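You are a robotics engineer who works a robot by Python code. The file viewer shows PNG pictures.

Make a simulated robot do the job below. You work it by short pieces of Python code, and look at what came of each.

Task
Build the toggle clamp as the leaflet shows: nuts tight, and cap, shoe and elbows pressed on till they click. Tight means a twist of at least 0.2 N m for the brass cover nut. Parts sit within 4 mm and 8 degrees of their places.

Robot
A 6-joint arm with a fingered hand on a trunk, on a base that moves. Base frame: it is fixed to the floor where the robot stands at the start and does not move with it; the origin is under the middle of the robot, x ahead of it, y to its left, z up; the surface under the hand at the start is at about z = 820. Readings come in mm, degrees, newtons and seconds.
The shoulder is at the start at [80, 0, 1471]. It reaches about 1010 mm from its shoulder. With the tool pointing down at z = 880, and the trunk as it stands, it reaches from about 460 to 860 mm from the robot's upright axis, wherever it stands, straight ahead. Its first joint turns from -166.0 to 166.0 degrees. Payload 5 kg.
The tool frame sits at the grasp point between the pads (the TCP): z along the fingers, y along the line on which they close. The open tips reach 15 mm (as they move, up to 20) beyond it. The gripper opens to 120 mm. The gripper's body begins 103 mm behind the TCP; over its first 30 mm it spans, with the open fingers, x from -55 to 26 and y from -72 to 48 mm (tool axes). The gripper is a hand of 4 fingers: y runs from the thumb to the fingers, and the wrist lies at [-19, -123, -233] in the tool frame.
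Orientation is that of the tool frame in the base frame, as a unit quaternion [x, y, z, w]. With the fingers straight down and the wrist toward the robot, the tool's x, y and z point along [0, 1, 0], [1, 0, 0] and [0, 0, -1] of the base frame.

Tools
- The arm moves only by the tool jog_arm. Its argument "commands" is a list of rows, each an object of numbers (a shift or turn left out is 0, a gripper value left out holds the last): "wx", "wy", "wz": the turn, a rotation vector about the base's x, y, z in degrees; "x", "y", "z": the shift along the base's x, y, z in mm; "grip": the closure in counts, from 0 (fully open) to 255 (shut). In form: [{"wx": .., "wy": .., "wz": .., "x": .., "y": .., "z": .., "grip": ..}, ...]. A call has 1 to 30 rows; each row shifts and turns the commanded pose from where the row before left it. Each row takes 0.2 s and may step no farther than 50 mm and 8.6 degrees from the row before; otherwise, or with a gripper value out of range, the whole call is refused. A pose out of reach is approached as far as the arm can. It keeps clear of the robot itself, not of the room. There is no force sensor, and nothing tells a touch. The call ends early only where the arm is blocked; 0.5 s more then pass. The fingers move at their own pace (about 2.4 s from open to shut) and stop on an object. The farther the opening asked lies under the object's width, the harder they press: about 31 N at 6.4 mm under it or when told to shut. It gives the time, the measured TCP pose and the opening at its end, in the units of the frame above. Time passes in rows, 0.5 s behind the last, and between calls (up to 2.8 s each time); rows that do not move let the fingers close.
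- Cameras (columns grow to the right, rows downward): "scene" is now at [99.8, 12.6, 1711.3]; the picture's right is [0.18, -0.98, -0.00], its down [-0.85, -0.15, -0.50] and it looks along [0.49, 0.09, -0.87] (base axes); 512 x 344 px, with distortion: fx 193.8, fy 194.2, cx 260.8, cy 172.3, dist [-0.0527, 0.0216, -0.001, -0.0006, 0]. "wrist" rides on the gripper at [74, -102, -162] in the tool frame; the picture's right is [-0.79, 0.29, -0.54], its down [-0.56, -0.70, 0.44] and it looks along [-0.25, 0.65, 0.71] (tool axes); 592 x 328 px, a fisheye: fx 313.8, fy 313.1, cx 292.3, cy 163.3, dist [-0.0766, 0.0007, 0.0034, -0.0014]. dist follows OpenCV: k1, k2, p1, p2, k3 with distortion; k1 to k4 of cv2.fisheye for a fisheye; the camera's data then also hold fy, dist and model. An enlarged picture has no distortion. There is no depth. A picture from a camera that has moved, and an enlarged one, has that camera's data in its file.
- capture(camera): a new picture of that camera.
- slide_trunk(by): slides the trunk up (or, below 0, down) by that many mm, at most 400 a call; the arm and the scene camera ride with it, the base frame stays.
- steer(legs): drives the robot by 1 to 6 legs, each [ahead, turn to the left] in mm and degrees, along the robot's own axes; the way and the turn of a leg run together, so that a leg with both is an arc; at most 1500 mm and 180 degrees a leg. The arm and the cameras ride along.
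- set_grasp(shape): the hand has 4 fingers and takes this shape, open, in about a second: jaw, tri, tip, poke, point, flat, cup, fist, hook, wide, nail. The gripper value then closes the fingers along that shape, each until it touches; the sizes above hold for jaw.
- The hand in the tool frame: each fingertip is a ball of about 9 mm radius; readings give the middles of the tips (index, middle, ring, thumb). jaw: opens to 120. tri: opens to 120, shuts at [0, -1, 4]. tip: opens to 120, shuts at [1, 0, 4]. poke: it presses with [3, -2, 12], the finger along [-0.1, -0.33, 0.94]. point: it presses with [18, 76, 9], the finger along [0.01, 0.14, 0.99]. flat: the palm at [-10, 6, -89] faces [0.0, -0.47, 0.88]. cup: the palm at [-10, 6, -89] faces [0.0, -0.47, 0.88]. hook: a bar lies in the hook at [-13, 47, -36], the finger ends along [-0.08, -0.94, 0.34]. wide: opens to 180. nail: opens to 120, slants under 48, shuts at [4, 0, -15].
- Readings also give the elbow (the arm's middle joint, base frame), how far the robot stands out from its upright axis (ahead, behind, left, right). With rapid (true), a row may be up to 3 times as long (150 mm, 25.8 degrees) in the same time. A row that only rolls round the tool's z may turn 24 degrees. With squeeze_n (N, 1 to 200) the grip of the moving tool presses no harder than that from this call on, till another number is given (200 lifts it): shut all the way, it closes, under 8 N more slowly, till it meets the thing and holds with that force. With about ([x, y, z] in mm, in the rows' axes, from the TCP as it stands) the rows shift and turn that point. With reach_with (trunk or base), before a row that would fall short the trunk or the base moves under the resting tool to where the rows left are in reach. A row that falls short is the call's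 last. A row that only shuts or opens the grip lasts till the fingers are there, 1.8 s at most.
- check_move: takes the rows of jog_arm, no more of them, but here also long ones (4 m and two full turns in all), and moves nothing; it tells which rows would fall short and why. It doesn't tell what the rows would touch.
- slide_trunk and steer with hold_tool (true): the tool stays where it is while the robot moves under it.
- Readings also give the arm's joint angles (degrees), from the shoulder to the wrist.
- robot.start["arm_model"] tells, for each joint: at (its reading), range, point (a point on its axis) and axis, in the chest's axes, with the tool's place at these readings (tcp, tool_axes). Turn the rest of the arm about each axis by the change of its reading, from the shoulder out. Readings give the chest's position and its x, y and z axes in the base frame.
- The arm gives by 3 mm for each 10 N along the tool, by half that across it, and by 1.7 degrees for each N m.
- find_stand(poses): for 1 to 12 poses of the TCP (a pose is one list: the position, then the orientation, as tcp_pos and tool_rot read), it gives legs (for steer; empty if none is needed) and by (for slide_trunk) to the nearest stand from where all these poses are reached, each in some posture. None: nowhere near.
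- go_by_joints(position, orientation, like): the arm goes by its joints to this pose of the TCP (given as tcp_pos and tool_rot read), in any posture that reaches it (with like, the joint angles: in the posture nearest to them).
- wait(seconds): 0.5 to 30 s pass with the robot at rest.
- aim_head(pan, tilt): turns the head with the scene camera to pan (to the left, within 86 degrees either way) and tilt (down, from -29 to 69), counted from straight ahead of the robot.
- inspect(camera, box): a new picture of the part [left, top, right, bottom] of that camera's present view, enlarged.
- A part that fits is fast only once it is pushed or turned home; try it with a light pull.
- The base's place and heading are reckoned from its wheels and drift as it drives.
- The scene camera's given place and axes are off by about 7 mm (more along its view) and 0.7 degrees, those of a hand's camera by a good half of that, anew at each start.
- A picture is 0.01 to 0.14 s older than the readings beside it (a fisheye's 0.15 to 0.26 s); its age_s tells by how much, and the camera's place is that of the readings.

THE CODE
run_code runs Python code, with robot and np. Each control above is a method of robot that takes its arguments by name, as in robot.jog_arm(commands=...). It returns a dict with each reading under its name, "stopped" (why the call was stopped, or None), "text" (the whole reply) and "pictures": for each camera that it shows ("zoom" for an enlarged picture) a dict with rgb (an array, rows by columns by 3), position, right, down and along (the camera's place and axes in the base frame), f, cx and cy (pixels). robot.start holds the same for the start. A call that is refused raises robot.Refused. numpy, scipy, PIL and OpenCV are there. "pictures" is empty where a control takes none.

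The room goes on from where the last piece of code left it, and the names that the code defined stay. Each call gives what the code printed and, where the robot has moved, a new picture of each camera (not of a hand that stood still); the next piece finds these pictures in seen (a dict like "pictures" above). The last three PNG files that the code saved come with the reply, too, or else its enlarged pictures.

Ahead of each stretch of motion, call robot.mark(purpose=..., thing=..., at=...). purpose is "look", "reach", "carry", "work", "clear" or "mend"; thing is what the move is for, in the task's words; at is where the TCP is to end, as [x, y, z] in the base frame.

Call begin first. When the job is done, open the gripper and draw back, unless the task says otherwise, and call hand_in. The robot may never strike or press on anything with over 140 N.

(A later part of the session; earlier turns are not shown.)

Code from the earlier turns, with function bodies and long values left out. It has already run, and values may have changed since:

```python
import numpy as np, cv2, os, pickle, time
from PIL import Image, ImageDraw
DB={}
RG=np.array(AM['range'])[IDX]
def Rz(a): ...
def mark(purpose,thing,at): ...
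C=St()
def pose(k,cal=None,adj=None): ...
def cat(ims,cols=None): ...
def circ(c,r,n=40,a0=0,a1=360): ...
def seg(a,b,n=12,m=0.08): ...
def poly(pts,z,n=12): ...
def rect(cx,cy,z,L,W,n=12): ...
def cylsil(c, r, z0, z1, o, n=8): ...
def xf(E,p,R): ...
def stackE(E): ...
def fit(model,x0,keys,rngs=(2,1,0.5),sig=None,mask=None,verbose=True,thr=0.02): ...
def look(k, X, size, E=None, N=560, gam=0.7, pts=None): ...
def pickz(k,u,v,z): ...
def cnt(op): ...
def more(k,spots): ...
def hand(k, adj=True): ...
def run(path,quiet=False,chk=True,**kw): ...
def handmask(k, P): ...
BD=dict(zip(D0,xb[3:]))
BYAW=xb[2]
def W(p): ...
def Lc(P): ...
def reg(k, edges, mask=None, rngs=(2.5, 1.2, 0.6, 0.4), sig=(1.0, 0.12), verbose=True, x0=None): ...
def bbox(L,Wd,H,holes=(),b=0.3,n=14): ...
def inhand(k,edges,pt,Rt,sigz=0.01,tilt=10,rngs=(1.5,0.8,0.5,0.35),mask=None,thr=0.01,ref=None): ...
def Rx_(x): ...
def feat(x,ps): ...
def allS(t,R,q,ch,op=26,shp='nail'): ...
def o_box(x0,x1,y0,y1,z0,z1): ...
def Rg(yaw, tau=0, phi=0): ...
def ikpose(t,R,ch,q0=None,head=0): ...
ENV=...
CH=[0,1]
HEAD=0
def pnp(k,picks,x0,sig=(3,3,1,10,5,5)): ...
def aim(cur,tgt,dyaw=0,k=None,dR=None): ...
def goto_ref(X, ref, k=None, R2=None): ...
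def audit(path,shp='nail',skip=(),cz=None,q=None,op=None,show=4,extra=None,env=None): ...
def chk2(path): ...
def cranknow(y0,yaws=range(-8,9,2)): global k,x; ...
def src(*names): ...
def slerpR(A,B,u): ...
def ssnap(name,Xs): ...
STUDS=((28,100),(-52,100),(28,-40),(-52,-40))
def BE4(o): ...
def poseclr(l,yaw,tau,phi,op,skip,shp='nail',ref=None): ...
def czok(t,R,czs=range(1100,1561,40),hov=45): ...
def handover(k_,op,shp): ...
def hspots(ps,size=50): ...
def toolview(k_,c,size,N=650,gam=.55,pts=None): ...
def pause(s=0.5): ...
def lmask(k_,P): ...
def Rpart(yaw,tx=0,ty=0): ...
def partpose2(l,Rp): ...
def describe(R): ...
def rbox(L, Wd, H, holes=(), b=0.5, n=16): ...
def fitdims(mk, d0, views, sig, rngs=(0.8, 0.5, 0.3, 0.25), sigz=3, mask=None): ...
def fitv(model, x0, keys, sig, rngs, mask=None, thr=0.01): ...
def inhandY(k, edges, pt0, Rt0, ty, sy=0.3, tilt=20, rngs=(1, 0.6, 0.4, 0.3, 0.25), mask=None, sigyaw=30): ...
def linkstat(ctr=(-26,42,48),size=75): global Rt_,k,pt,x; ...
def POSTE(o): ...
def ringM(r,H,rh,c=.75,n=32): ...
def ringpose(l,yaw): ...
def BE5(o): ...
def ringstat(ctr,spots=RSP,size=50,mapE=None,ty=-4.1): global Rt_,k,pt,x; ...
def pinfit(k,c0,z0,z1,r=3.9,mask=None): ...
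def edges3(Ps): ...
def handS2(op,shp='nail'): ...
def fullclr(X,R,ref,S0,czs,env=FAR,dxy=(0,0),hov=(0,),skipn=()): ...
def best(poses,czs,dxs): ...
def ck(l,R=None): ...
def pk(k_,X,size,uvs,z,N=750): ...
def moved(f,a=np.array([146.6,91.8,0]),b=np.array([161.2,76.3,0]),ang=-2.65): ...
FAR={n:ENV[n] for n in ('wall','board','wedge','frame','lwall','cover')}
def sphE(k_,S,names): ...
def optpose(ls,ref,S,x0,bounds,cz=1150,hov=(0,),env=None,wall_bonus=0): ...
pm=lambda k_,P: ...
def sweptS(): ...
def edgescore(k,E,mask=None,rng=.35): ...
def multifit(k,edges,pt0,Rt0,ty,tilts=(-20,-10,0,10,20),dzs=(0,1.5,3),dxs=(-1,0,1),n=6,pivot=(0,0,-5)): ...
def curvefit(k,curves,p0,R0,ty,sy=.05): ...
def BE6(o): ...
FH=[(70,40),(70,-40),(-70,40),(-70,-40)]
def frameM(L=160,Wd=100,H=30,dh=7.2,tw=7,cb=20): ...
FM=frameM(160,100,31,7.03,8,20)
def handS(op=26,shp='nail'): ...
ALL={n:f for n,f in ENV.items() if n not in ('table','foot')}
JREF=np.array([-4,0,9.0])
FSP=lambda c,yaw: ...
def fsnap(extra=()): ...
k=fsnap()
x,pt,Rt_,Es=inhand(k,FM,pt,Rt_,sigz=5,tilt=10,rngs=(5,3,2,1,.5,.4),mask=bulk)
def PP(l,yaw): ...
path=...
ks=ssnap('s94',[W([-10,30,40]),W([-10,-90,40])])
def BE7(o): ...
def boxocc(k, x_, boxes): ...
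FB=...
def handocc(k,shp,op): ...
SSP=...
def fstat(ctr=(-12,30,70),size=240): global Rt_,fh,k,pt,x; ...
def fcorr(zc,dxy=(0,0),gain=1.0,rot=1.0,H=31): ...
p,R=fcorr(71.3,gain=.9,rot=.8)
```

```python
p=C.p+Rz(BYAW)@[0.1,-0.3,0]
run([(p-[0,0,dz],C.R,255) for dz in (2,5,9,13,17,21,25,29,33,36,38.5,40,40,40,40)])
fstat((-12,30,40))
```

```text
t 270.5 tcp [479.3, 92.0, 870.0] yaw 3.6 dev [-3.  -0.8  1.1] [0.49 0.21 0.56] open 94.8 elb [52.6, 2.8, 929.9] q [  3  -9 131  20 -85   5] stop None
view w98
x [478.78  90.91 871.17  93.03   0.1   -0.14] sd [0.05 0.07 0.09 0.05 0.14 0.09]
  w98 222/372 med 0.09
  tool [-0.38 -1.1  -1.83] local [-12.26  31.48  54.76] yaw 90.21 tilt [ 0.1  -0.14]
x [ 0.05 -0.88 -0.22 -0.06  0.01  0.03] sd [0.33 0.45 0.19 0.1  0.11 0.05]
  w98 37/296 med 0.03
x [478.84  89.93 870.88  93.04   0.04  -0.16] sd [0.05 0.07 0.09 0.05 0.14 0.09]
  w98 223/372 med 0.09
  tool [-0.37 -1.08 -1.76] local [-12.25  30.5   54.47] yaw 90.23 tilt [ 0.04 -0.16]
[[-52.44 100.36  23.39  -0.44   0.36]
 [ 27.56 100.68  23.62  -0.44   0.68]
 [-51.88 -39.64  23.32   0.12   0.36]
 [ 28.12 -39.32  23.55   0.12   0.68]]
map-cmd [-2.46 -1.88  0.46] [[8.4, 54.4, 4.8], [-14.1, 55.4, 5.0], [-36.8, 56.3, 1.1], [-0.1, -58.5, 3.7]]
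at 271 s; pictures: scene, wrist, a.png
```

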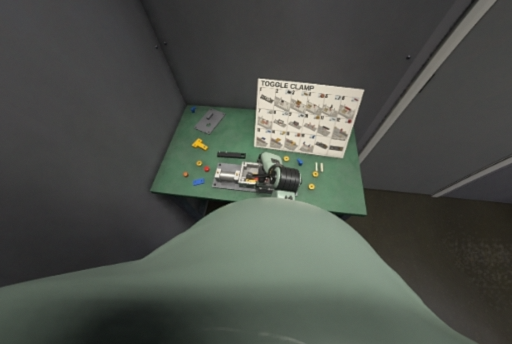

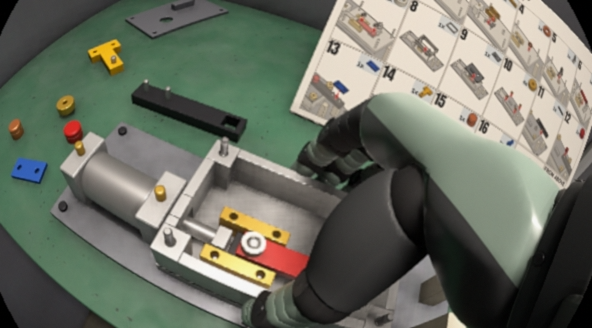

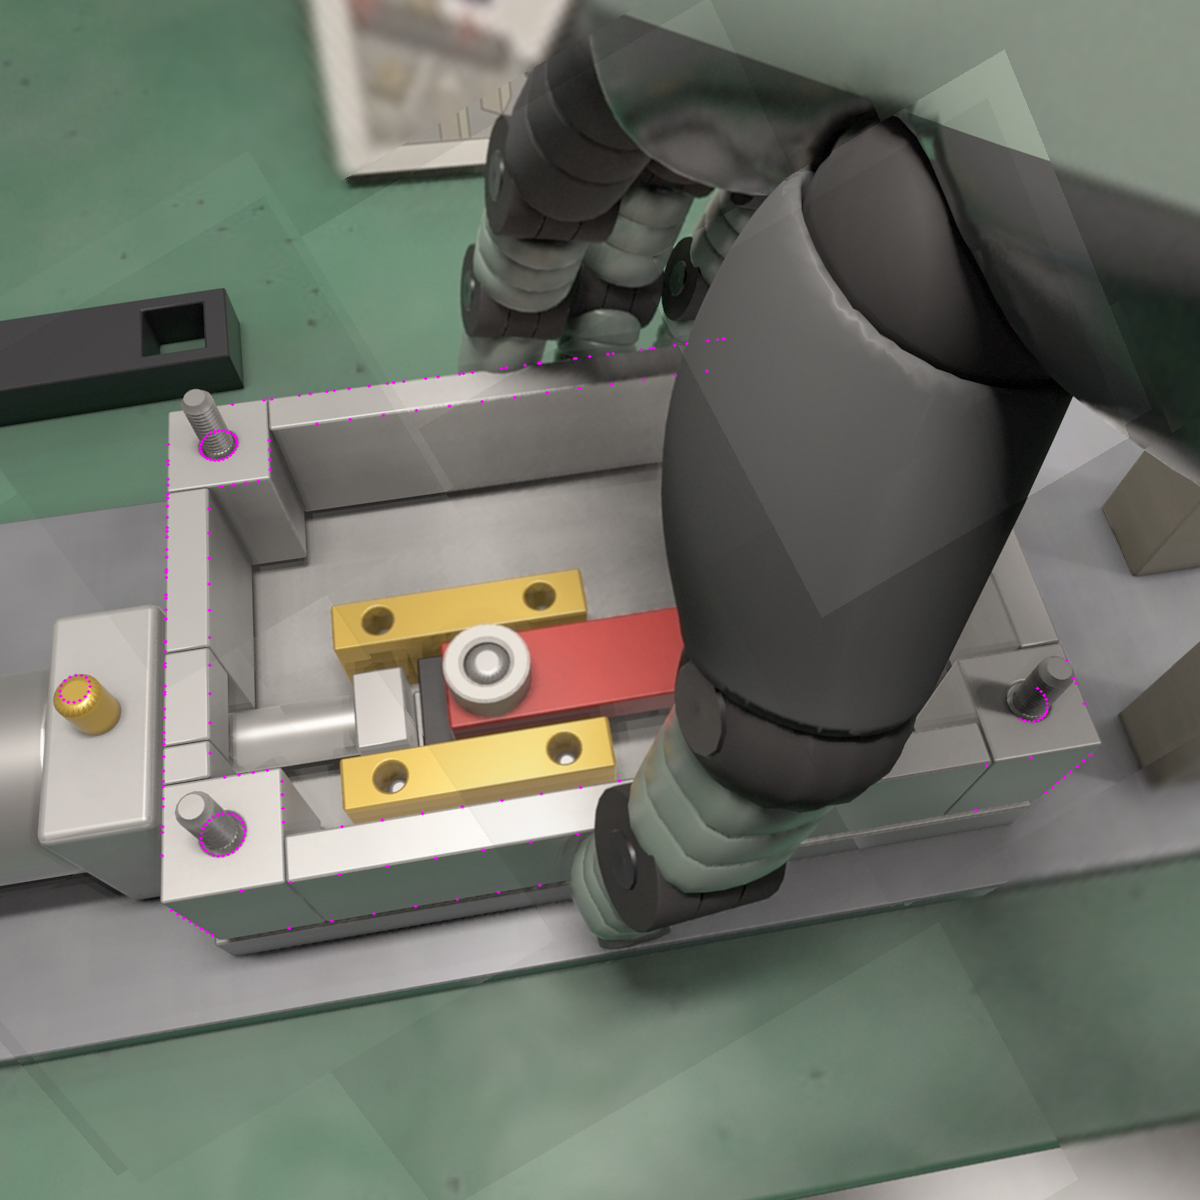

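```python
print(C.p, C.g, describe(C.R))
print({k_:v for k_,v in C.r.items() if k_ not in('text','pictures')})
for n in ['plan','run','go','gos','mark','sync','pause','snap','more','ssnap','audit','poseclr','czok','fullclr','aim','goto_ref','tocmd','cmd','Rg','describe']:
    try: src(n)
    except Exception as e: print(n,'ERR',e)
```

```text
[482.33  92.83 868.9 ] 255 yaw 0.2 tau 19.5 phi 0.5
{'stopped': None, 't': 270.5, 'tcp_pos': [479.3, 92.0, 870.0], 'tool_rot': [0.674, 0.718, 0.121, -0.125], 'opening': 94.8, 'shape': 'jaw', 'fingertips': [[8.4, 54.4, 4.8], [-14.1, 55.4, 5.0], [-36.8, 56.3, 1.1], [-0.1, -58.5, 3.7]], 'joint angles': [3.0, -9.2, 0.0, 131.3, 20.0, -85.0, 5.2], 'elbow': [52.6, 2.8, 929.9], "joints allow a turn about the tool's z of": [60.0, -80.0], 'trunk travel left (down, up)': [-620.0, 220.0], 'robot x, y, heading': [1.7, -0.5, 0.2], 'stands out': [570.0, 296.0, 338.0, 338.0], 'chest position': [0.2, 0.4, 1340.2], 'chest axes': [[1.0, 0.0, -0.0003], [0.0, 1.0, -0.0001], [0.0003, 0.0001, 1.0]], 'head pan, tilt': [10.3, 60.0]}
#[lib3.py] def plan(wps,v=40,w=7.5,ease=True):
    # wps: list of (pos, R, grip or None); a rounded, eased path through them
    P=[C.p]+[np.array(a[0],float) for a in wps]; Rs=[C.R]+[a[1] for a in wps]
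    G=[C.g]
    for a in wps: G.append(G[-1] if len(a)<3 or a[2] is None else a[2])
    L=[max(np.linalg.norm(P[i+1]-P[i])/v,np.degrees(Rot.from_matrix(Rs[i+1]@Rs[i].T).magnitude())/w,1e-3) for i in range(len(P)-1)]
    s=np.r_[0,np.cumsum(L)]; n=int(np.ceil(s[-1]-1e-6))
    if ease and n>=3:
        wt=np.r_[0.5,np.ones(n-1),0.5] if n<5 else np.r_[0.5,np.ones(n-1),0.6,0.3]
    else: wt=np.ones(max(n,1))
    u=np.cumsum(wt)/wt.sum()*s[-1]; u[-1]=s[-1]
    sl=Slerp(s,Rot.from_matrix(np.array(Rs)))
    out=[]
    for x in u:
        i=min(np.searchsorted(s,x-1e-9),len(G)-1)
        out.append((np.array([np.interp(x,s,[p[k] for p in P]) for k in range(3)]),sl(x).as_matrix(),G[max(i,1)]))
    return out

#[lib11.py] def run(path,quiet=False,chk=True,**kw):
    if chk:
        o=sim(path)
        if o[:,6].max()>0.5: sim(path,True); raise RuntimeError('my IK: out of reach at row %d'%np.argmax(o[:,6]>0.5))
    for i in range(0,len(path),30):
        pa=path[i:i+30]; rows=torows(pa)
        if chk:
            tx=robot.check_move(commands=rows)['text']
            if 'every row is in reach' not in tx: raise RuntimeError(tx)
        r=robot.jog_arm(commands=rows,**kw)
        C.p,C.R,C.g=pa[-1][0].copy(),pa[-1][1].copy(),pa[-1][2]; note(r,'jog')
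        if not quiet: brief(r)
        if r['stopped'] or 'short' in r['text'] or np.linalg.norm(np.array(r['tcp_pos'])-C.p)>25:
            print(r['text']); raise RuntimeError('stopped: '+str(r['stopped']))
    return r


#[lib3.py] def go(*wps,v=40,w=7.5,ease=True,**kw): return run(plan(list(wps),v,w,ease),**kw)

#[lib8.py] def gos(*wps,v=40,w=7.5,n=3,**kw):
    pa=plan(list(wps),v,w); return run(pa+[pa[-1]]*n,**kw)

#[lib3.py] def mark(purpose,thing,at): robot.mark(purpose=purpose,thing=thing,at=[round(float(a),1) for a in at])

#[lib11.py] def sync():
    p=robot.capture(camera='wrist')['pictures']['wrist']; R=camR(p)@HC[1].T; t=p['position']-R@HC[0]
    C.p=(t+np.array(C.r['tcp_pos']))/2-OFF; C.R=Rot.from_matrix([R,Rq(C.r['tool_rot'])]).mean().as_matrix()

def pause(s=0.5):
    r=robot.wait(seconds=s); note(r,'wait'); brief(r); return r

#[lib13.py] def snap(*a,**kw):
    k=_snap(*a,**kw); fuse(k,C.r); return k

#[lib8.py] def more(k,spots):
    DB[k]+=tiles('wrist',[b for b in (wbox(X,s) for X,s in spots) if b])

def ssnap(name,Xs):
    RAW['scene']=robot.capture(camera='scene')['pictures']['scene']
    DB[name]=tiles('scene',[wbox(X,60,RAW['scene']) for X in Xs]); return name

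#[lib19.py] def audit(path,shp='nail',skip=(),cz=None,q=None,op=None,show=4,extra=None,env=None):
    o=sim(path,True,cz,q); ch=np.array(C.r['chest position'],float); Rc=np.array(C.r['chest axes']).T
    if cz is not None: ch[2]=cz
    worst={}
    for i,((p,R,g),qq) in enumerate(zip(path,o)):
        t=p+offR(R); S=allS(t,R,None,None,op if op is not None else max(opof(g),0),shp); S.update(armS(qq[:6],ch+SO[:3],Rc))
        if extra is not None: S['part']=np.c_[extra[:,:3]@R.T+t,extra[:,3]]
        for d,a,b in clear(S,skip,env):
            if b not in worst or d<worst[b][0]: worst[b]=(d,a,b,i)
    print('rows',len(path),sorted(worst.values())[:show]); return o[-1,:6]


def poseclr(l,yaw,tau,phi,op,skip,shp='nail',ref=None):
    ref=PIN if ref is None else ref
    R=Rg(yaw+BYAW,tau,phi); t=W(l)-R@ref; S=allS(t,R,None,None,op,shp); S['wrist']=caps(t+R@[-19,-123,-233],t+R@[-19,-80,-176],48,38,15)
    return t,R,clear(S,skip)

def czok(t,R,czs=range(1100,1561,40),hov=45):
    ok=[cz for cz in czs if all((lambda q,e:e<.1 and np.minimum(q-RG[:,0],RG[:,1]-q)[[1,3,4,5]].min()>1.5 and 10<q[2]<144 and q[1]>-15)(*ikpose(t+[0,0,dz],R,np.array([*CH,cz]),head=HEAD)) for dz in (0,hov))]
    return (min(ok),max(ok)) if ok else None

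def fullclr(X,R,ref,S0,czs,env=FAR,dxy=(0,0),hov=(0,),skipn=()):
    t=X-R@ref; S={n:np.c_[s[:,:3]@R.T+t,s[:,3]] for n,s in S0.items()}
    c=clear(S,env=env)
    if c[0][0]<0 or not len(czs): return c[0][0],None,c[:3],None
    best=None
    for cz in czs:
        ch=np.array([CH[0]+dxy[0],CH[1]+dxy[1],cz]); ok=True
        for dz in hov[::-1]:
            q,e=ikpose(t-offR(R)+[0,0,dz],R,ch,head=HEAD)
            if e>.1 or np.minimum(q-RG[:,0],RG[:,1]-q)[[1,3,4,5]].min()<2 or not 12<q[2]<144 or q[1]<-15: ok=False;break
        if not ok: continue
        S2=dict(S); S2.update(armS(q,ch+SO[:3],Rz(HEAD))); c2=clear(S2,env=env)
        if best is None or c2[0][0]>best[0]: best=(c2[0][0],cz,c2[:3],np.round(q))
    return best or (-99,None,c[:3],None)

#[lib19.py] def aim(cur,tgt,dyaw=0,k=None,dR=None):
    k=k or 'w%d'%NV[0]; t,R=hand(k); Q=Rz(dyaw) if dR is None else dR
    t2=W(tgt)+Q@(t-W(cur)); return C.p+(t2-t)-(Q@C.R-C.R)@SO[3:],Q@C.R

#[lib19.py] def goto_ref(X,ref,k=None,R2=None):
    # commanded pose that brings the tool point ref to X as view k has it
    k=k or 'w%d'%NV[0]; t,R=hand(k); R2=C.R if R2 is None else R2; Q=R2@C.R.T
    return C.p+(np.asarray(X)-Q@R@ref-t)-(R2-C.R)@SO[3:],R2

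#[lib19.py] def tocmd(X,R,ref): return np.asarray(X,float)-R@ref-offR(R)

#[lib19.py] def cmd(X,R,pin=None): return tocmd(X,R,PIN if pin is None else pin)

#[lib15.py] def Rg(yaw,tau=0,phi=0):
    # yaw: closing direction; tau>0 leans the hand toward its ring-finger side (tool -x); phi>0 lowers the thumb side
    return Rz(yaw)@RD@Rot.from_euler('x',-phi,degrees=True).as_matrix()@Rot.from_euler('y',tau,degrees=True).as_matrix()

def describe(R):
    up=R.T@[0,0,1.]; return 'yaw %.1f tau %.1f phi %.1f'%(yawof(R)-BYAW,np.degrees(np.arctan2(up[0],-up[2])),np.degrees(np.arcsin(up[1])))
at 271 s; pictures: none, as the robot has not moved
```

```python
mark('carry','housing frame',np.array(C.r['tcp_pos'])+[0,0,-4])
pa=[(C.p+[0,0,-d],C.R,255) for d in (1.5,3,4.2,4.2,4.2,4.2)]
run(pa)
fstat()
```

```text
t 271.8 tcp [479.3, 91.4, 865.4] yaw 3.6 dev [-3.  -1.4  0.7] [0.49 0.21 0.56] open 94.7 elb [53.4, 3.4, 935.9] q [  3 -10 131  20 -84   5] stop None
view w99
x [478.09  90.32 867.9   92.94  -0.38  -0.24] sd [0.06 0.07 0.09 0.06 0.14 0.09]
  w99 221/372 med 0.08
  tool [-0.21 -1.1  -1.82] local [-12.98  30.93  51.49] yaw 90.13 tilt [-0.38 -0.24]
x [ 0.39 -0.08 -0.2  -0.02 -0.01  0.04] sd [0.33 0.44 0.19 0.1  0.11 0.06]
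  w99 31/296 med 0.02
x [478.49  90.27 867.74  92.96  -0.46  -0.25] sd [0.06 0.07 0.09 0.06 0.14 0.09]
  w99 219/372 med 0.08
  tool [-0.18 -1.11 -1.84] local [-12.58  30.86  51.33] yaw 90.14 tilt [-0.46 -0.25]
[[-52.63 100.5   19.6   -0.63   0.5 ]
 [ 27.36 100.7   19.91  -0.64   0.7 ]
 [-52.29 -39.49  20.75  -0.29   0.51]
 [ 27.71 -39.29  21.06  -0.29   0.71]]
map-cmd [-2.77 -1.69  1.38] [[8.4, 54.4, 4.8], [-14.1, 55.4, 5.0], [-36.8, 56.3, 1.1], [-0.1, -58.5, 3.7]]
at 272 s; pictures: scene, wrist, a.png
```

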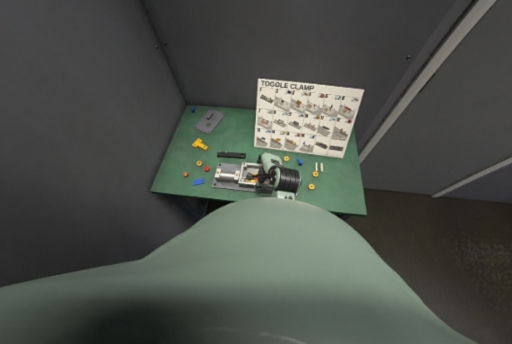

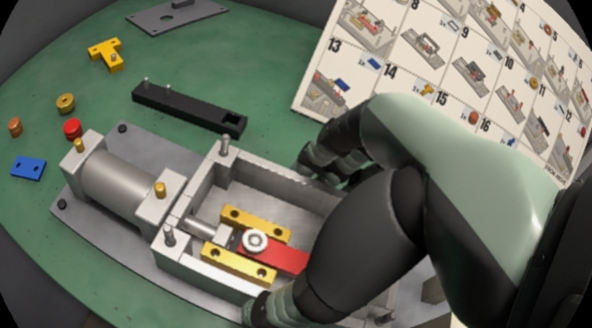

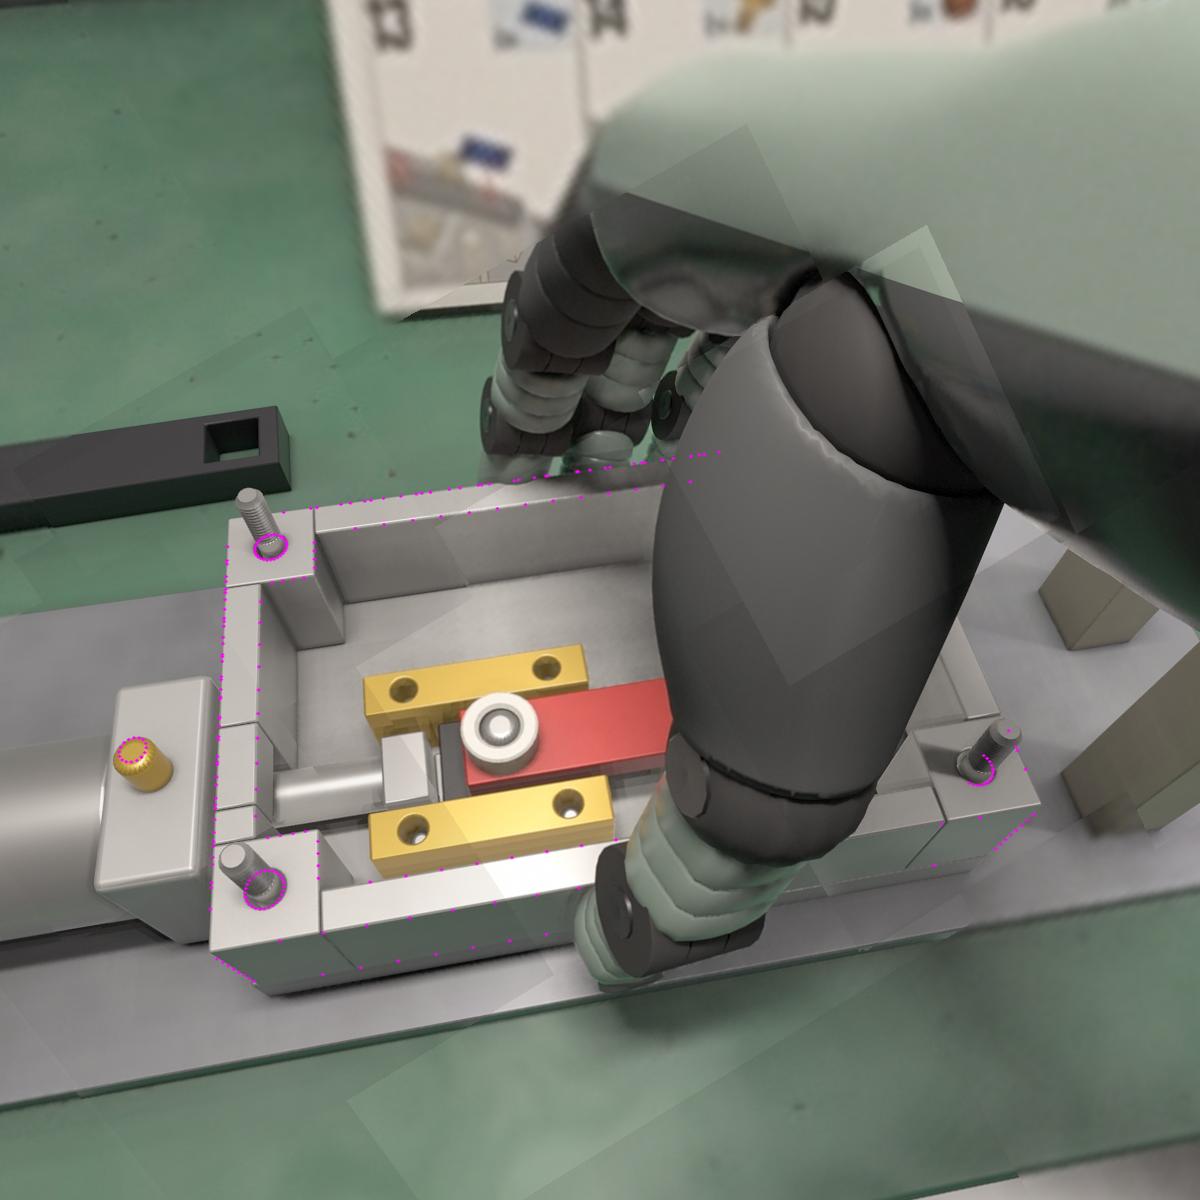

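```python
Xc=W((305,325,6))
more('w99',[(Xc,200),(Xc+[50,0,0],100),(Xc+[-50,0,0],100)])
ssnap('s99',[Xc])
Image.fromarray(np.array(cat([look(k_,Xc,230,N=700) for k_ in ('w49','w52','w99','s99')],2))).save('a.png')
print([k_ for k_ in DB.keys()])
for k_ in ('w49','w52','w99','s99'): print(k_,Lc(pose(k_)[0]))
```

```text
['s0', 'w0', 's1', 'w1', 's2', 'w2', 'w3', 'w4', 's4', 'w5', 'w6', 'w7', 'w8', 'w9', 'w10', 'w11', 'w12', 'w13', 'w14', 'w15', 'w16', 'w17', 'w18', 'w19', 'w20', 'w21', 'w22', 'w23', 's24', 'w25', 's26', 'w26', 'w27', 'w28', 'w29', 'w30', 'w31', 's32', 'w33', 'w34', 'w35', 'w36', 'w37', 'w38', 'w39', 'w40', 'w41', 'w42', 'w43', 'w44', 'w45', 'w46', 'w47', 'w48', 'w49', 's49', 'w50', 'w51', 'w52', 'w53', 'w54', 'w55', 'w56', 'w57', 'w58', 'w59', 'w60', 'w61', 'w62', 'w63', 'w64', 'w65', 'w66', 'w67', 'w68', 'w69', 'w70', 'w71', 'w72', 'w73', 'w74', 'w75', 'w76', 's76', 'w77', 's77', 's77b', 'w78', 'w79', 'w80', 'w81', 'w82', 'w83', 'w84', 'w85', 'w86', 'w87', 'w88', 'w89', 'w90', 'w91', 's91', 'w92', 'w93', 'w94', 's94', 'w95', 'w96', 'w97', 'w98', 'w99', 's99']
w49 [-66.31 455.8  230.07]
w52 [-65.07 457.47 235.39]
w99 [-112.27   47.03  228.92]
s99 [-395.1   -31.26  757.97]
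at 272 s; pictures: a.png
```

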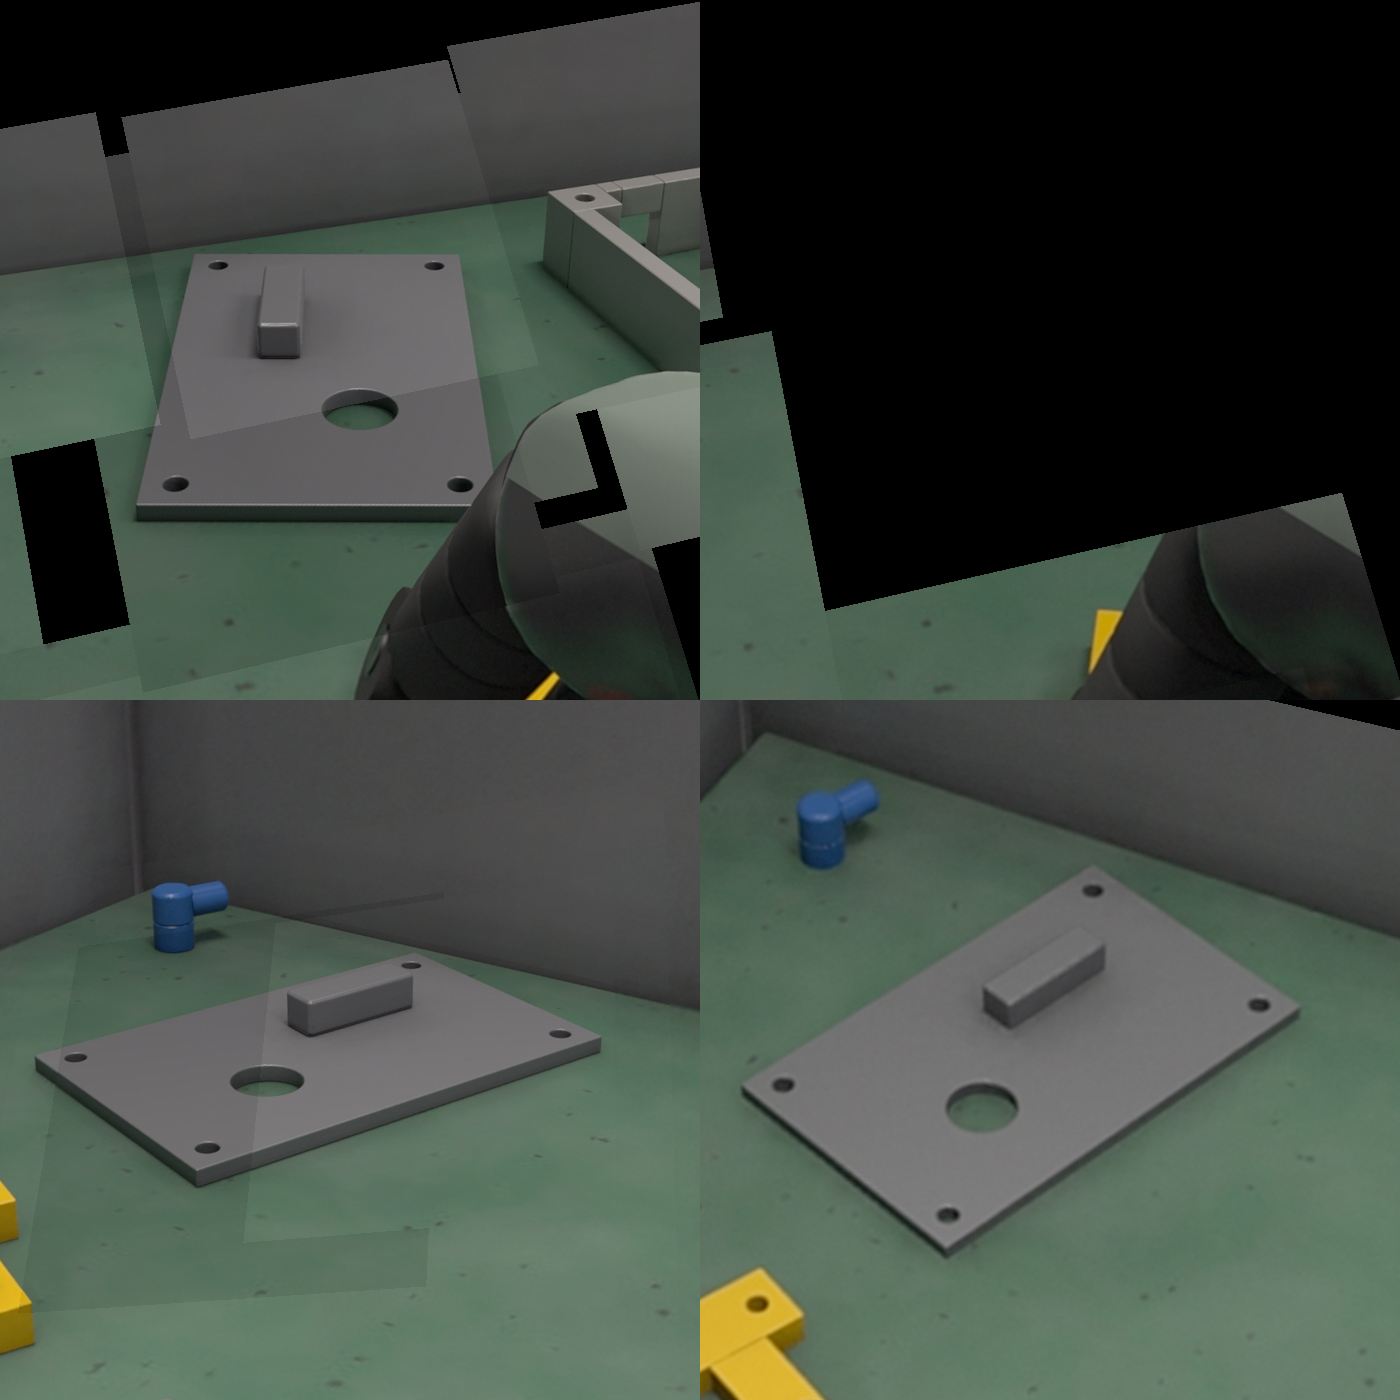

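```python
def boxE(x0,x1,y0,y1,z0,z1,o,n=10,b=0.3):
    c=[(x0+b,y0+b),(x1-b,y0+b),(x1-b,y1-b),(x0+b,y1-b)]; E=[seg([*c[i],z1-b],[*c[(i+1)%4],z1-b],n) for i in range(4)]; vis=[]
    for i in range(4):
        a,b_=np.array(c[i]),np.array(c[(i+1)%4]); nn=np.array([b_[1]-a[1],a[0]-b_[0]]); vis.append((o[:2]-a)@nn>0)
    for i in range(4):
        a,b_=c[i],c[(i+1)%4]
        E.append(seg([*a,z0+b],[*b_,z0+b],n) if vis[i] else seg([*a,z1-b],[*b_,z1-b],n,0.12))
        E.append(seg([*a,z1-b],[*a,z0+b],5,0.15) if vis[i]!=vis[i-1] else seg([*a,z1-b],[*b_,z1-b],5,0.2))
    return E
def coverM(H=6,dh=7,db=24,hx0=10,hx1=55,hy0=8,hy1=20,hh=12):
    base=bbox(160,100,H,[(a,b,dh) for a in(-70,70) for b in(-40,40)]+[(-30,-12,db)],n=18)
    return lambda o: base(o)+boxE(hx0,hx1,hy0,hy1,0,hh,o)
res={}
look('w49',Xc,230,N=700); res['w49']=pnp('w49',[((70,40,0),(218,265)),((70,-40,0),(434,266)),((-70,40,0),(176,484)),((-70,-40,0),(460,485)),((-30,-12,0),(360,409))],[*Xc,-17,0,0],sig=(30,30,3,30,.01,.01))
for uv,z in (((259,357),6),((300,357),6)): print(Rx_(res['w49']).T@(pickz('w49',*uv,res['w49'][2])-res['w49'][:3]))
look('w99',Xc,230,N=700); res['w99']=pnp('w99',[((70,40,0),(411,265)),((70,-40,0),(560,333)),((-70,40,0),(76,357)),((-70,-40,0),(207,447)),((-30,-12,0),(267,381))],[*Xc,-17,0,0],sig=(30,30,3,30,.01,.01))
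for uv in ((289,325),(308,335),(413,307)): print(Rx_(res['w99']).T@(pickz('w99',*uv,res['w99'][2])-res['w99'][:3]))
look('s99',Xc,230,N=700); res['s99']=pnp('s99',[((70,40,0),(392,190)),((70,-40,0),(559,305)),((-70,40,0),(83,385)),((-70,-40,0),(248,515)),((-30,-12,0),(282,407))],[*Xc,-17,0,0],sig=(30,30,3,30,.01,.01))
for uv in ((284,307),(309,327),(406,261)): print(Rx_(res['s99']).T@(pickz('s99',*uv,res['s99'][2])-res['s99'][:3]))
for k_ in res: print(k_,Lc(res[k_][:3]),res[k_][3]-BYAW)
```

```text
pnp [779.28 409.4  821.09 -16.69   0.     0.  ] res [ 0.01  0.04  0.05 -0.09  0.    0.07 -0.02 -0.05 -0.03  0.01]
[ 2.   20.85 -0.  ]
[ 2.03  7.43 -0.  ]
pnp [779.92 410.14 821.74 -16.82  -0.     0.  ] res [ 0.05 -0.03 -0.05  0.05 -0.02  0.02  0.03  0.09 -0.01 -0.14]
[ 0.97 20.36  0.  ]
[1.2  9.52 0.  ]
[44.87  7.62  0.  ]
pnp [779.4  408.27 822.22 -16.7    0.     0.  ] res [ 0.03  0.01  0.   -0.03 -0.02  0.01  0.01 -0.01 -0.02  0.01]
[ 2.67 22.29 -0.  ]
[ 2.09  9.46 -0.  ]
[48.04 10.64  0.  ]
w49 [303.5  334.83   4.68] -19.50698059879666
w99 [304.18 335.54   5.33] -19.63481011060905
s99 [303.57 333.71   5.81] -19.5129025296848
at 272 s; pictures: none, as the robot has not moved
```

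```python
views={k_:res[k_] for k_ in ('w49','w99','s99')}
m,x0,sg,ks=fitdims(coverM,[6,7,24,2,47,8,21,12],views,[2,1,2,3,3,3,3,3])
xx=fit(m,x0,ks,rngs=(2.5,1.5,.8,.5,.4),sig=sg,mask=handmask,thr=.008)
Image.fromarray(np.array(cat([look(k_,Xc,190,m(xx,k_),N=750) for k_ in ks],2))).save('a.png')
print(xx[:8]); 
for i,k_ in enumerate(ks): print(k_,Lc(xx[8+4*i:11+4*i]),xx[11+4*i]-BYAW)
```

```text
x [  5.83   6.75  23.12  -0.27  44.61   7.    20.58  13.05 779.44 409.53 821.16 -16.71 779.6  410.03 821.84 -16.81 780.8  409.11 820.65 -16.8 ] sd [0.06 0.06 0.1  0.09 0.11 0.06 0.06 0.06 0.16 0.05 0.09 0.03 0.17 0.14 0.1  0.03 0.52 0.31 0.57 0.06]
  w49 402/416 med 0.05; w99 408/416 med 0.06; s99 416/416 med 0.23
[ 5.83  6.75 23.12 -0.27 44.61  7.   20.58 13.05]
w49 [303.68 334.96   4.74] -19.526371018845612
w99 [303.85 335.45   5.43] -19.62775950185491
s99 [305.01 334.47   4.24] -19.61542626463281
at 272 s; pictures: a.png
```

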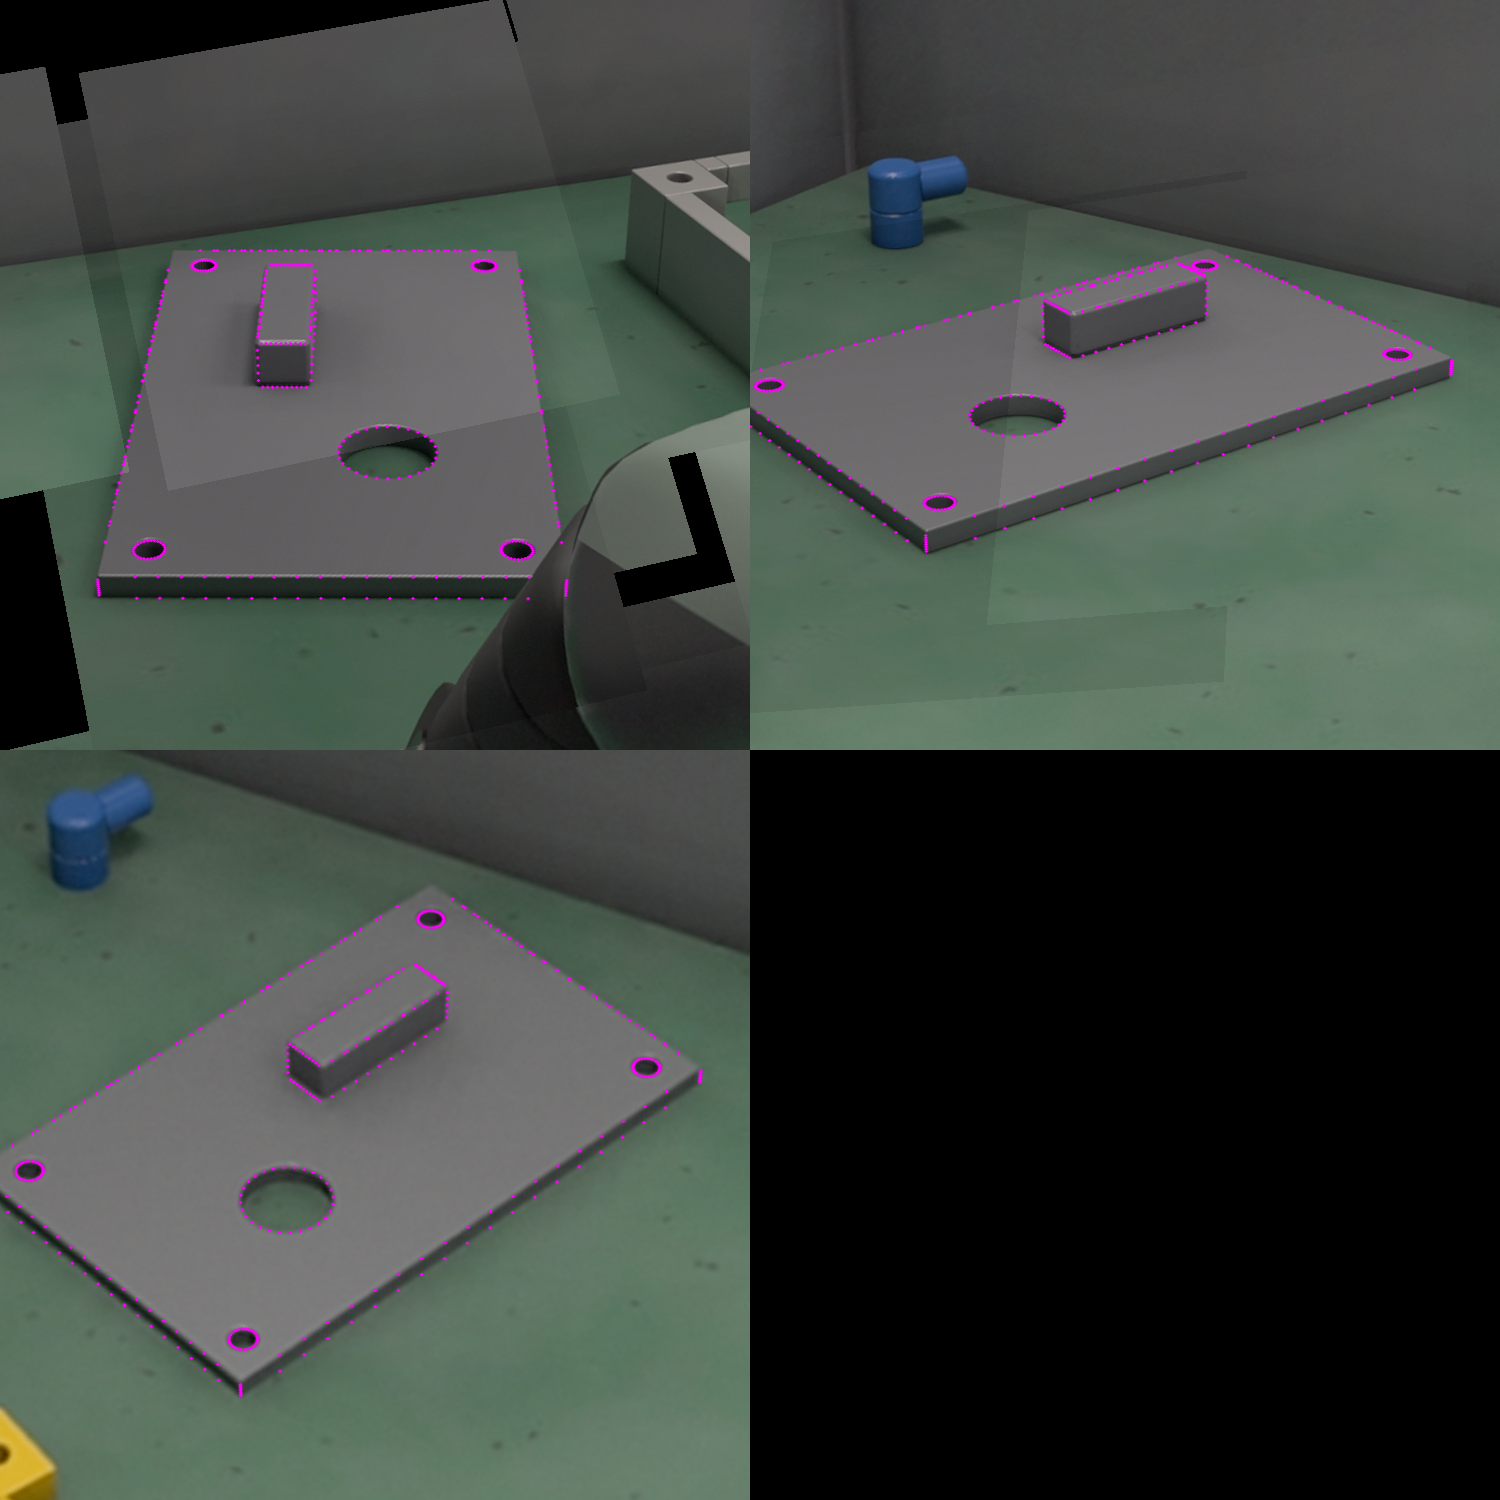

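```python
CVd=[5.8,6.9,23.1,-0.2,44.7,7.0,20.7,13.05]; CM=coverM(*CVd)
cvL=np.array([303.8,335.2,5.3]); cvY=-19.57
ENV['frame']=o_box(-62,38,-50,110,0,50.7)
print(list(ENV)); print(list(ALL)); print(list(FAR)); print(JREF,CH,HEAD,RG)
ALL=dict(ENV)
def hl(xt,z=9.5,c=cvL,yaw=cvY): return c+Rz(yaw)@[xt,13.85,z]
E1={n:f for n,f in ENV.items() if n not in('cover',)}
Sj=handS2(30,'jaw')
for yaw,xt in ((-109.57,20),(70.43,12)):
  for tau in (-5,0,5):
    R=Rg(yaw+BYAW,tau,0); X=W(hl(xt)); t=X-R@[0,0,9.5]
    print(yaw,tau,czok(t,R,range(900,1561,20)),fullclr(X,R,np.array([0,0,9.5]),Sj,range(1000,1561,40),env=E1,hov=(0,40)))
    R=Rg(yaw+109.57+BYAW,tau,0); X=W(hl(xt,c=np.array([-12,30,56.7]),yaw=90)); t=X-R@[0,0,9.5]
    print('   place',czok(t,R,range(900,1561,20)),fullclr(X,R,np.array([0,0,9.5]),Sj,range(1000,1561,40),env=E1,hov=(0,40)))
```

```text
['wall', 'lwall', 'table', 'board', 'wedge', 'foot', 'plate', 'cyl', 'port1', 'port2', 'pivot', 'pin', 'rod', 'rail1', 'slider', 'sFL', 'sNL', 'sFR', 'sNR', 'rail2', 'cover', 'elbowF', 'bush', 'crank', 'nutL', 'shoe', 'cap', 'T', 'link', 'postF', 'postN', 'ringA', 'ringB', 'frame']
['wall', 'lwall', 'board', 'wedge', 'frame', 'plate', 'cyl', 'port1', 'port2', 'pivot', 'pin', 'rod', 'rail1', 'slider', 'sFL', 'sNL', 'sFR', 'sNR', 'rail2', 'cover', 'elbowF', 'bush', 'crank', 'nutL', 'shoe', 'cap', 'T', 'link', 'postF', 'postN', 'ringA', 'ringB']
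['wall', 'board', 'wedge', 'frame', 'lwall', 'cover']
[-4.  0.  9.] [0, 1] 0 [[-164.  164.]
 [ -66.  124.]
 [   2.  147.]
 [-164.  164.]
 [-115.  115.]
 [-172.  172.]]
-109.57 -5 None (-53.8, None, [(-53.8, 'cam', 'wall'), (3.3, 'wrist', 'lwall'), (4.2, 'thumb', 'table')], None)
   place (1320, 1560) (-2.2, None, [(-2.2, 'ring', 'crank'), (4.9, 'thumb', 'frame'), (12.9, 'thumb', 'ringB')], None)
-109.57 0 None (-39.2, None, [(-39.2, 'cam', 'wall'), (-3.8, 'wrist', 'lwall'), (4.2, 'mid', 'table')], None)
   place (1320, 1560) (-3.0, None, [(-3.0, 'ring', 'crank'), (4.9, 'mid', 'frame'), (12.9, 'thumb', 'ringB')], None)
-109.57 5 None (-24.0, None, [(-24.0, 'cam', 'wall'), (-10.9, 'wrist', 'lwall'), (3.0, 'mid', 'table')], None)
   place (1340, 1460) (-3.2, None, [(-3.2, 'ring', 'crank'), (3.7, 'mid', 'frame'), (12.7, 'mid', 'rail2')], None)
70.43 -5 (1020, 1180) (4.2, 1040, [(4.2, 'thumb', 'table'), (37.0, 'mid', 'elbowF'), (42.3, 'ring', 'wall')], array([-24.,  80.,  27.,  25., -79., -50.]))
   place None (-99, None, [(4.9, 'thumb', 'frame'), (10.4, 'ring', 'sNL'), (13.7, 'mid', 'ringB')], None)
70.43 0 None (-99, None, [(4.2, 'mid', 'table'), (36.6, 'mid', 'elbowF'), (37.6, 'palm', 'wall')], None)
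   place None (-99, None, [(4.9, 'mid', 'frame'), (9.6, 'ring', 'sNL'), (12.9, 'mid', 'ringB')], None)
70.43 5 None (-99, None, [(3.0, 'mid', 'table'), (28.8, 'palm', 'wall'), (36.1, 'mid', 'elbowF')], None)
   place None (-99, None, [(3.7, 'mid', 'frame'), (9.4, 'ring', 'sNL'), (12.1, 'mid', 'ringB')], None)
at 272 s; pictures: none, as the robot has not moved
```

```python
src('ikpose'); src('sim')
for yaw in (160,170,175,180):
  for tau,phi in ((-5,0),(0,0),(5,0),(0,-4),(0,4)):
    R=Rg(yaw+BYAW,tau,phi); X=W(hl(12,c=np.array([-12,30,56.7]),yaw=90)); t=X-R@[0,0,9.5]
    print(yaw,tau,phi,[(cz,)+(lambda q,e:(np.round(q).tolist(),round(e,1)))(*ikpose(t,R,np.array([*CH,cz]),head=HEAD)) for cz in (1450,1560)])
Sj=handS2(62,'jaw')
for tau in (-3,0,3):
    R=Rg(cvY+BYAW,tau,0); X=W(hl(22.3)); ref=np.array([-3,0,9.5]); t=X-R@ref
    print(tau,czok(t,R,range(900,1561,20)),fullclr(X,R,ref,Sj,range(1000,1561,40),env=E1,hov=(0,40)))
    R=Rg(90+BYAW,tau,0); X=W(hl(22.3,c=np.array([-12,30,56.7]),yaw=90)); t=X-R@ref
    print('   place',czok(t,R,range(900,1561,20)),fullclr(X,R,ref,Sj,range(1000,1561,40),env=E1,hov=(0,40)))
```

```text
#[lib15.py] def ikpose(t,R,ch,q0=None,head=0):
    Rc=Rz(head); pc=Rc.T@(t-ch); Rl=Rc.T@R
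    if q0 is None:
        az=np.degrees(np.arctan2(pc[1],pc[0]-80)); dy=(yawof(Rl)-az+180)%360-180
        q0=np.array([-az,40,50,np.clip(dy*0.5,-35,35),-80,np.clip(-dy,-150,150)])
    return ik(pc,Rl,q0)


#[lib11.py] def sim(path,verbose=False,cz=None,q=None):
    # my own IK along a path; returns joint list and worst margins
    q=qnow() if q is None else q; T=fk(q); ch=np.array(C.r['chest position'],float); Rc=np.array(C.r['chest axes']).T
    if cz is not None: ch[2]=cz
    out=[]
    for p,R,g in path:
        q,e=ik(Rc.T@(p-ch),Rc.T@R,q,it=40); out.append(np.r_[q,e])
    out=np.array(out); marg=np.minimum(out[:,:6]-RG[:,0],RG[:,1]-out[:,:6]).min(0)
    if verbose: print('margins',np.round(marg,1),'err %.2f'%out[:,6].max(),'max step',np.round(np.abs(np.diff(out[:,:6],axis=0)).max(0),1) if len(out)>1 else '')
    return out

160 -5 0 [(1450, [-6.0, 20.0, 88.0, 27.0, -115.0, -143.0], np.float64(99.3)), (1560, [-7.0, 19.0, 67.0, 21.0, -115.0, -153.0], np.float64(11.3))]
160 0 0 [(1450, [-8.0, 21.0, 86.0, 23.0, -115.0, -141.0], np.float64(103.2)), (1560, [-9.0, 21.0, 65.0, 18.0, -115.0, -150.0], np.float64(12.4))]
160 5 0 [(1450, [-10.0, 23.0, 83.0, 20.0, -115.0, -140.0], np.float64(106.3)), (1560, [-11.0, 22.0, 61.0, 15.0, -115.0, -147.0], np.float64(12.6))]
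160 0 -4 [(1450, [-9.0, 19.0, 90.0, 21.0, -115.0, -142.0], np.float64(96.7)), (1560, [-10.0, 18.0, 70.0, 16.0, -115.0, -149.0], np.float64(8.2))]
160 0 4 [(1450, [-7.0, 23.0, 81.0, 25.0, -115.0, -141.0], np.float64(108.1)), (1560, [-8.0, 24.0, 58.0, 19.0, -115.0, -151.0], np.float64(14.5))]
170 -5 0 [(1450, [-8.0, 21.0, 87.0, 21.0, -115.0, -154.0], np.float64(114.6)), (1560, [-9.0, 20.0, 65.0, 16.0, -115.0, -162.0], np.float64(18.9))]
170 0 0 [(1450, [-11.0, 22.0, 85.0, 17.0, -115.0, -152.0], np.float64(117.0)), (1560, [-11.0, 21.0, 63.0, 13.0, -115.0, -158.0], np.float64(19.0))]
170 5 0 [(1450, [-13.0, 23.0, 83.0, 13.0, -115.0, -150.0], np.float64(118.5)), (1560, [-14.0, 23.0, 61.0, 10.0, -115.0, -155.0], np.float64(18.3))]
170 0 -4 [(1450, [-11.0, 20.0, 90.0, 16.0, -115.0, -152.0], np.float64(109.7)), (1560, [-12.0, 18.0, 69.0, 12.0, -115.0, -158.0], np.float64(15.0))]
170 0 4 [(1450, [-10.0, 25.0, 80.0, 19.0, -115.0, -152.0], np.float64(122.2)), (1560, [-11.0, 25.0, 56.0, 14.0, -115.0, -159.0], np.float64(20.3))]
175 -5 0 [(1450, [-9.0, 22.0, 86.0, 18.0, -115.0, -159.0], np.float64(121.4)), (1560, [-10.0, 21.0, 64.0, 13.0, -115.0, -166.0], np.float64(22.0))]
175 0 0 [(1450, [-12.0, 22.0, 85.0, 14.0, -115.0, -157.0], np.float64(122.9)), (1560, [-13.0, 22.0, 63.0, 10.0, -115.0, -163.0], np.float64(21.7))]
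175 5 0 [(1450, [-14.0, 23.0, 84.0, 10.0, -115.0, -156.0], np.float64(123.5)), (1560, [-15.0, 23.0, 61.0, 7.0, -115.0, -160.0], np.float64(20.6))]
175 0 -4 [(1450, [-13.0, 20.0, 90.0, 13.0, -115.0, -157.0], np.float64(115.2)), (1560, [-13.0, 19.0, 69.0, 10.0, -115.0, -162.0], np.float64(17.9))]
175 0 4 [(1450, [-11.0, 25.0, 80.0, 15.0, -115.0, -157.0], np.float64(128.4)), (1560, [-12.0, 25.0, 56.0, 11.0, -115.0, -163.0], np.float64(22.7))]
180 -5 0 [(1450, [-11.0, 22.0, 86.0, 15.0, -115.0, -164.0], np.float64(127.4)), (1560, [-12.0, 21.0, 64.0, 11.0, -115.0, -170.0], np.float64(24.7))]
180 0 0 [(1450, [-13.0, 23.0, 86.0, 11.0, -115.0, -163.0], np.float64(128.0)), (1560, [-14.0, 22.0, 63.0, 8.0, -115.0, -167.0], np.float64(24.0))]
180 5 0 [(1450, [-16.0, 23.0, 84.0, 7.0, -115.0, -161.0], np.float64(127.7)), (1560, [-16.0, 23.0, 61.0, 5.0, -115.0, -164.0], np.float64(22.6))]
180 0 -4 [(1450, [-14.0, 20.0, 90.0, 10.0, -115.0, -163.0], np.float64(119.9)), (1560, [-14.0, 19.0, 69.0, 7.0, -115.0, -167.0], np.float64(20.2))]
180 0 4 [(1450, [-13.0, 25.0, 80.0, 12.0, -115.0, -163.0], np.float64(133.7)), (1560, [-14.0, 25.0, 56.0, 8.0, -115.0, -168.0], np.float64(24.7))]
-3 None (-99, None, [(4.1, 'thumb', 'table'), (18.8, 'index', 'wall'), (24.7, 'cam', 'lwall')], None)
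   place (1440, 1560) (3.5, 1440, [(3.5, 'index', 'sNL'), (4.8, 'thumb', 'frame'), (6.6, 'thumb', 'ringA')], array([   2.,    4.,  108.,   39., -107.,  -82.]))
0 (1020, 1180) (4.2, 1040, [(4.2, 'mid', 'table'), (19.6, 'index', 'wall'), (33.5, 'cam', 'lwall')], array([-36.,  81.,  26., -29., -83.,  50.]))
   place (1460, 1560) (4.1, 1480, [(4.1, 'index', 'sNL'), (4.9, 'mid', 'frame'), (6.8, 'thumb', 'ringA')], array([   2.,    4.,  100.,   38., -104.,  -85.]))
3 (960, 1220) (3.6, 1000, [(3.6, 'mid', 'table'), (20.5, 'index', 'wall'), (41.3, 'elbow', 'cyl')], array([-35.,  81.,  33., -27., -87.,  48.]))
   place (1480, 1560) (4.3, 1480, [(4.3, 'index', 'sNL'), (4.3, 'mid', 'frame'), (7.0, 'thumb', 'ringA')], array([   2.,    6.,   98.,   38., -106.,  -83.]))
at 272 s; pictures: none, as the robot has not moved
```

```python
mark('clear','housing frame',np.array(C.r['tcp_pos'])+[0,0,60])
g=cnt(116)
run([(C.p+[0,0,-0.6],C.R,255)]+[(C.p+[0,0,-0.6],C.R,g)]*3)
print(C.r['fingertips'])
```

```text
t 277.5 tcp [478.8, 90.5, 865.5] yaw 3.6 dev [-3.5 -2.3  1.4] [0.49 0.21 0.56] open 111.9 elb [53.4, 3.4, 935.9] q [  3 -10 131  20 -84   5] stop None
[[7.3, 66.7, 3.8], [-15.2, 67.5, 5.0], [-35.5, 67.7, 1.3], [-0.2, -68.6, 2.2]]
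at 278 s; pictures: scene, wrist
```

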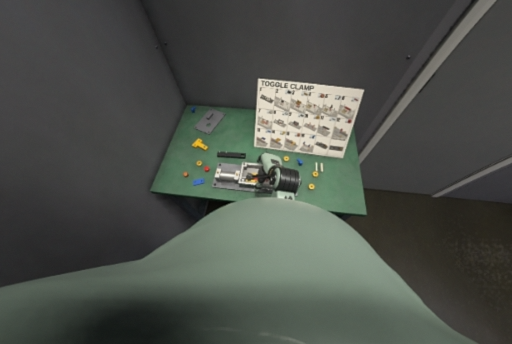

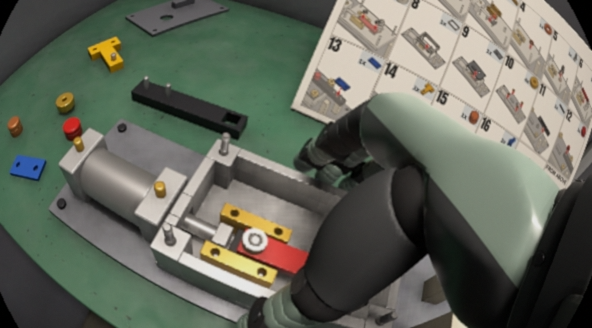

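```python
fstat()
more(k,[(W(l),90) for l in ((100,130,10),(100,190,10),(100,240,10),(140,345,10),(30,322,10),(12,278,10),(-52,297,5),(-30,367,10),(-26,122,58),(-26,215,58))])
```

```text
view w100
x [478.05  89.8  867.08  93.09   0.08  -0.16] sd [0.05 0.07 0.09 0.05 0.13 0.1 ]
  w100 218/372 med 0.09
  tool [-0.24 -0.73 -2.33] local [-13.05  30.41  50.67] yaw 90.28 tilt [ 0.08 -0.16]
x [ 0.76  0.25  0.01 -0.   -0.02  0.04] sd [0.33 0.44 0.19 0.1  0.11 0.05]
  w100 30/296 med 0.02
x [478.88  90.1  867.13  93.14   0.12  -0.18] sd [0.05 0.07 0.09 0.05 0.13 0.09]
  w100 221/372 med 0.09
  tool [-0.26 -0.74 -2.33] local [-12.2   30.67  50.72] yaw 90.33 tilt [ 0.12 -0.18]
[[-52.5  100.5   19.72  -0.5    0.5 ]
 [ 27.5  100.95  19.98  -0.5    0.95]
 [-51.7  -39.5   19.45   0.3    0.5 ]
 [ 28.3  -39.04  19.71   0.3    0.96]]
map-cmd [-2.76 -1.64  0.93] [[7.3, 66.7, 3.8], [-15.2, 67.5, 5.0], [-35.5, 67.7, 1.3], [-0.2, -68.6, 2.2]]
at 278 s; pictures: a.png
```

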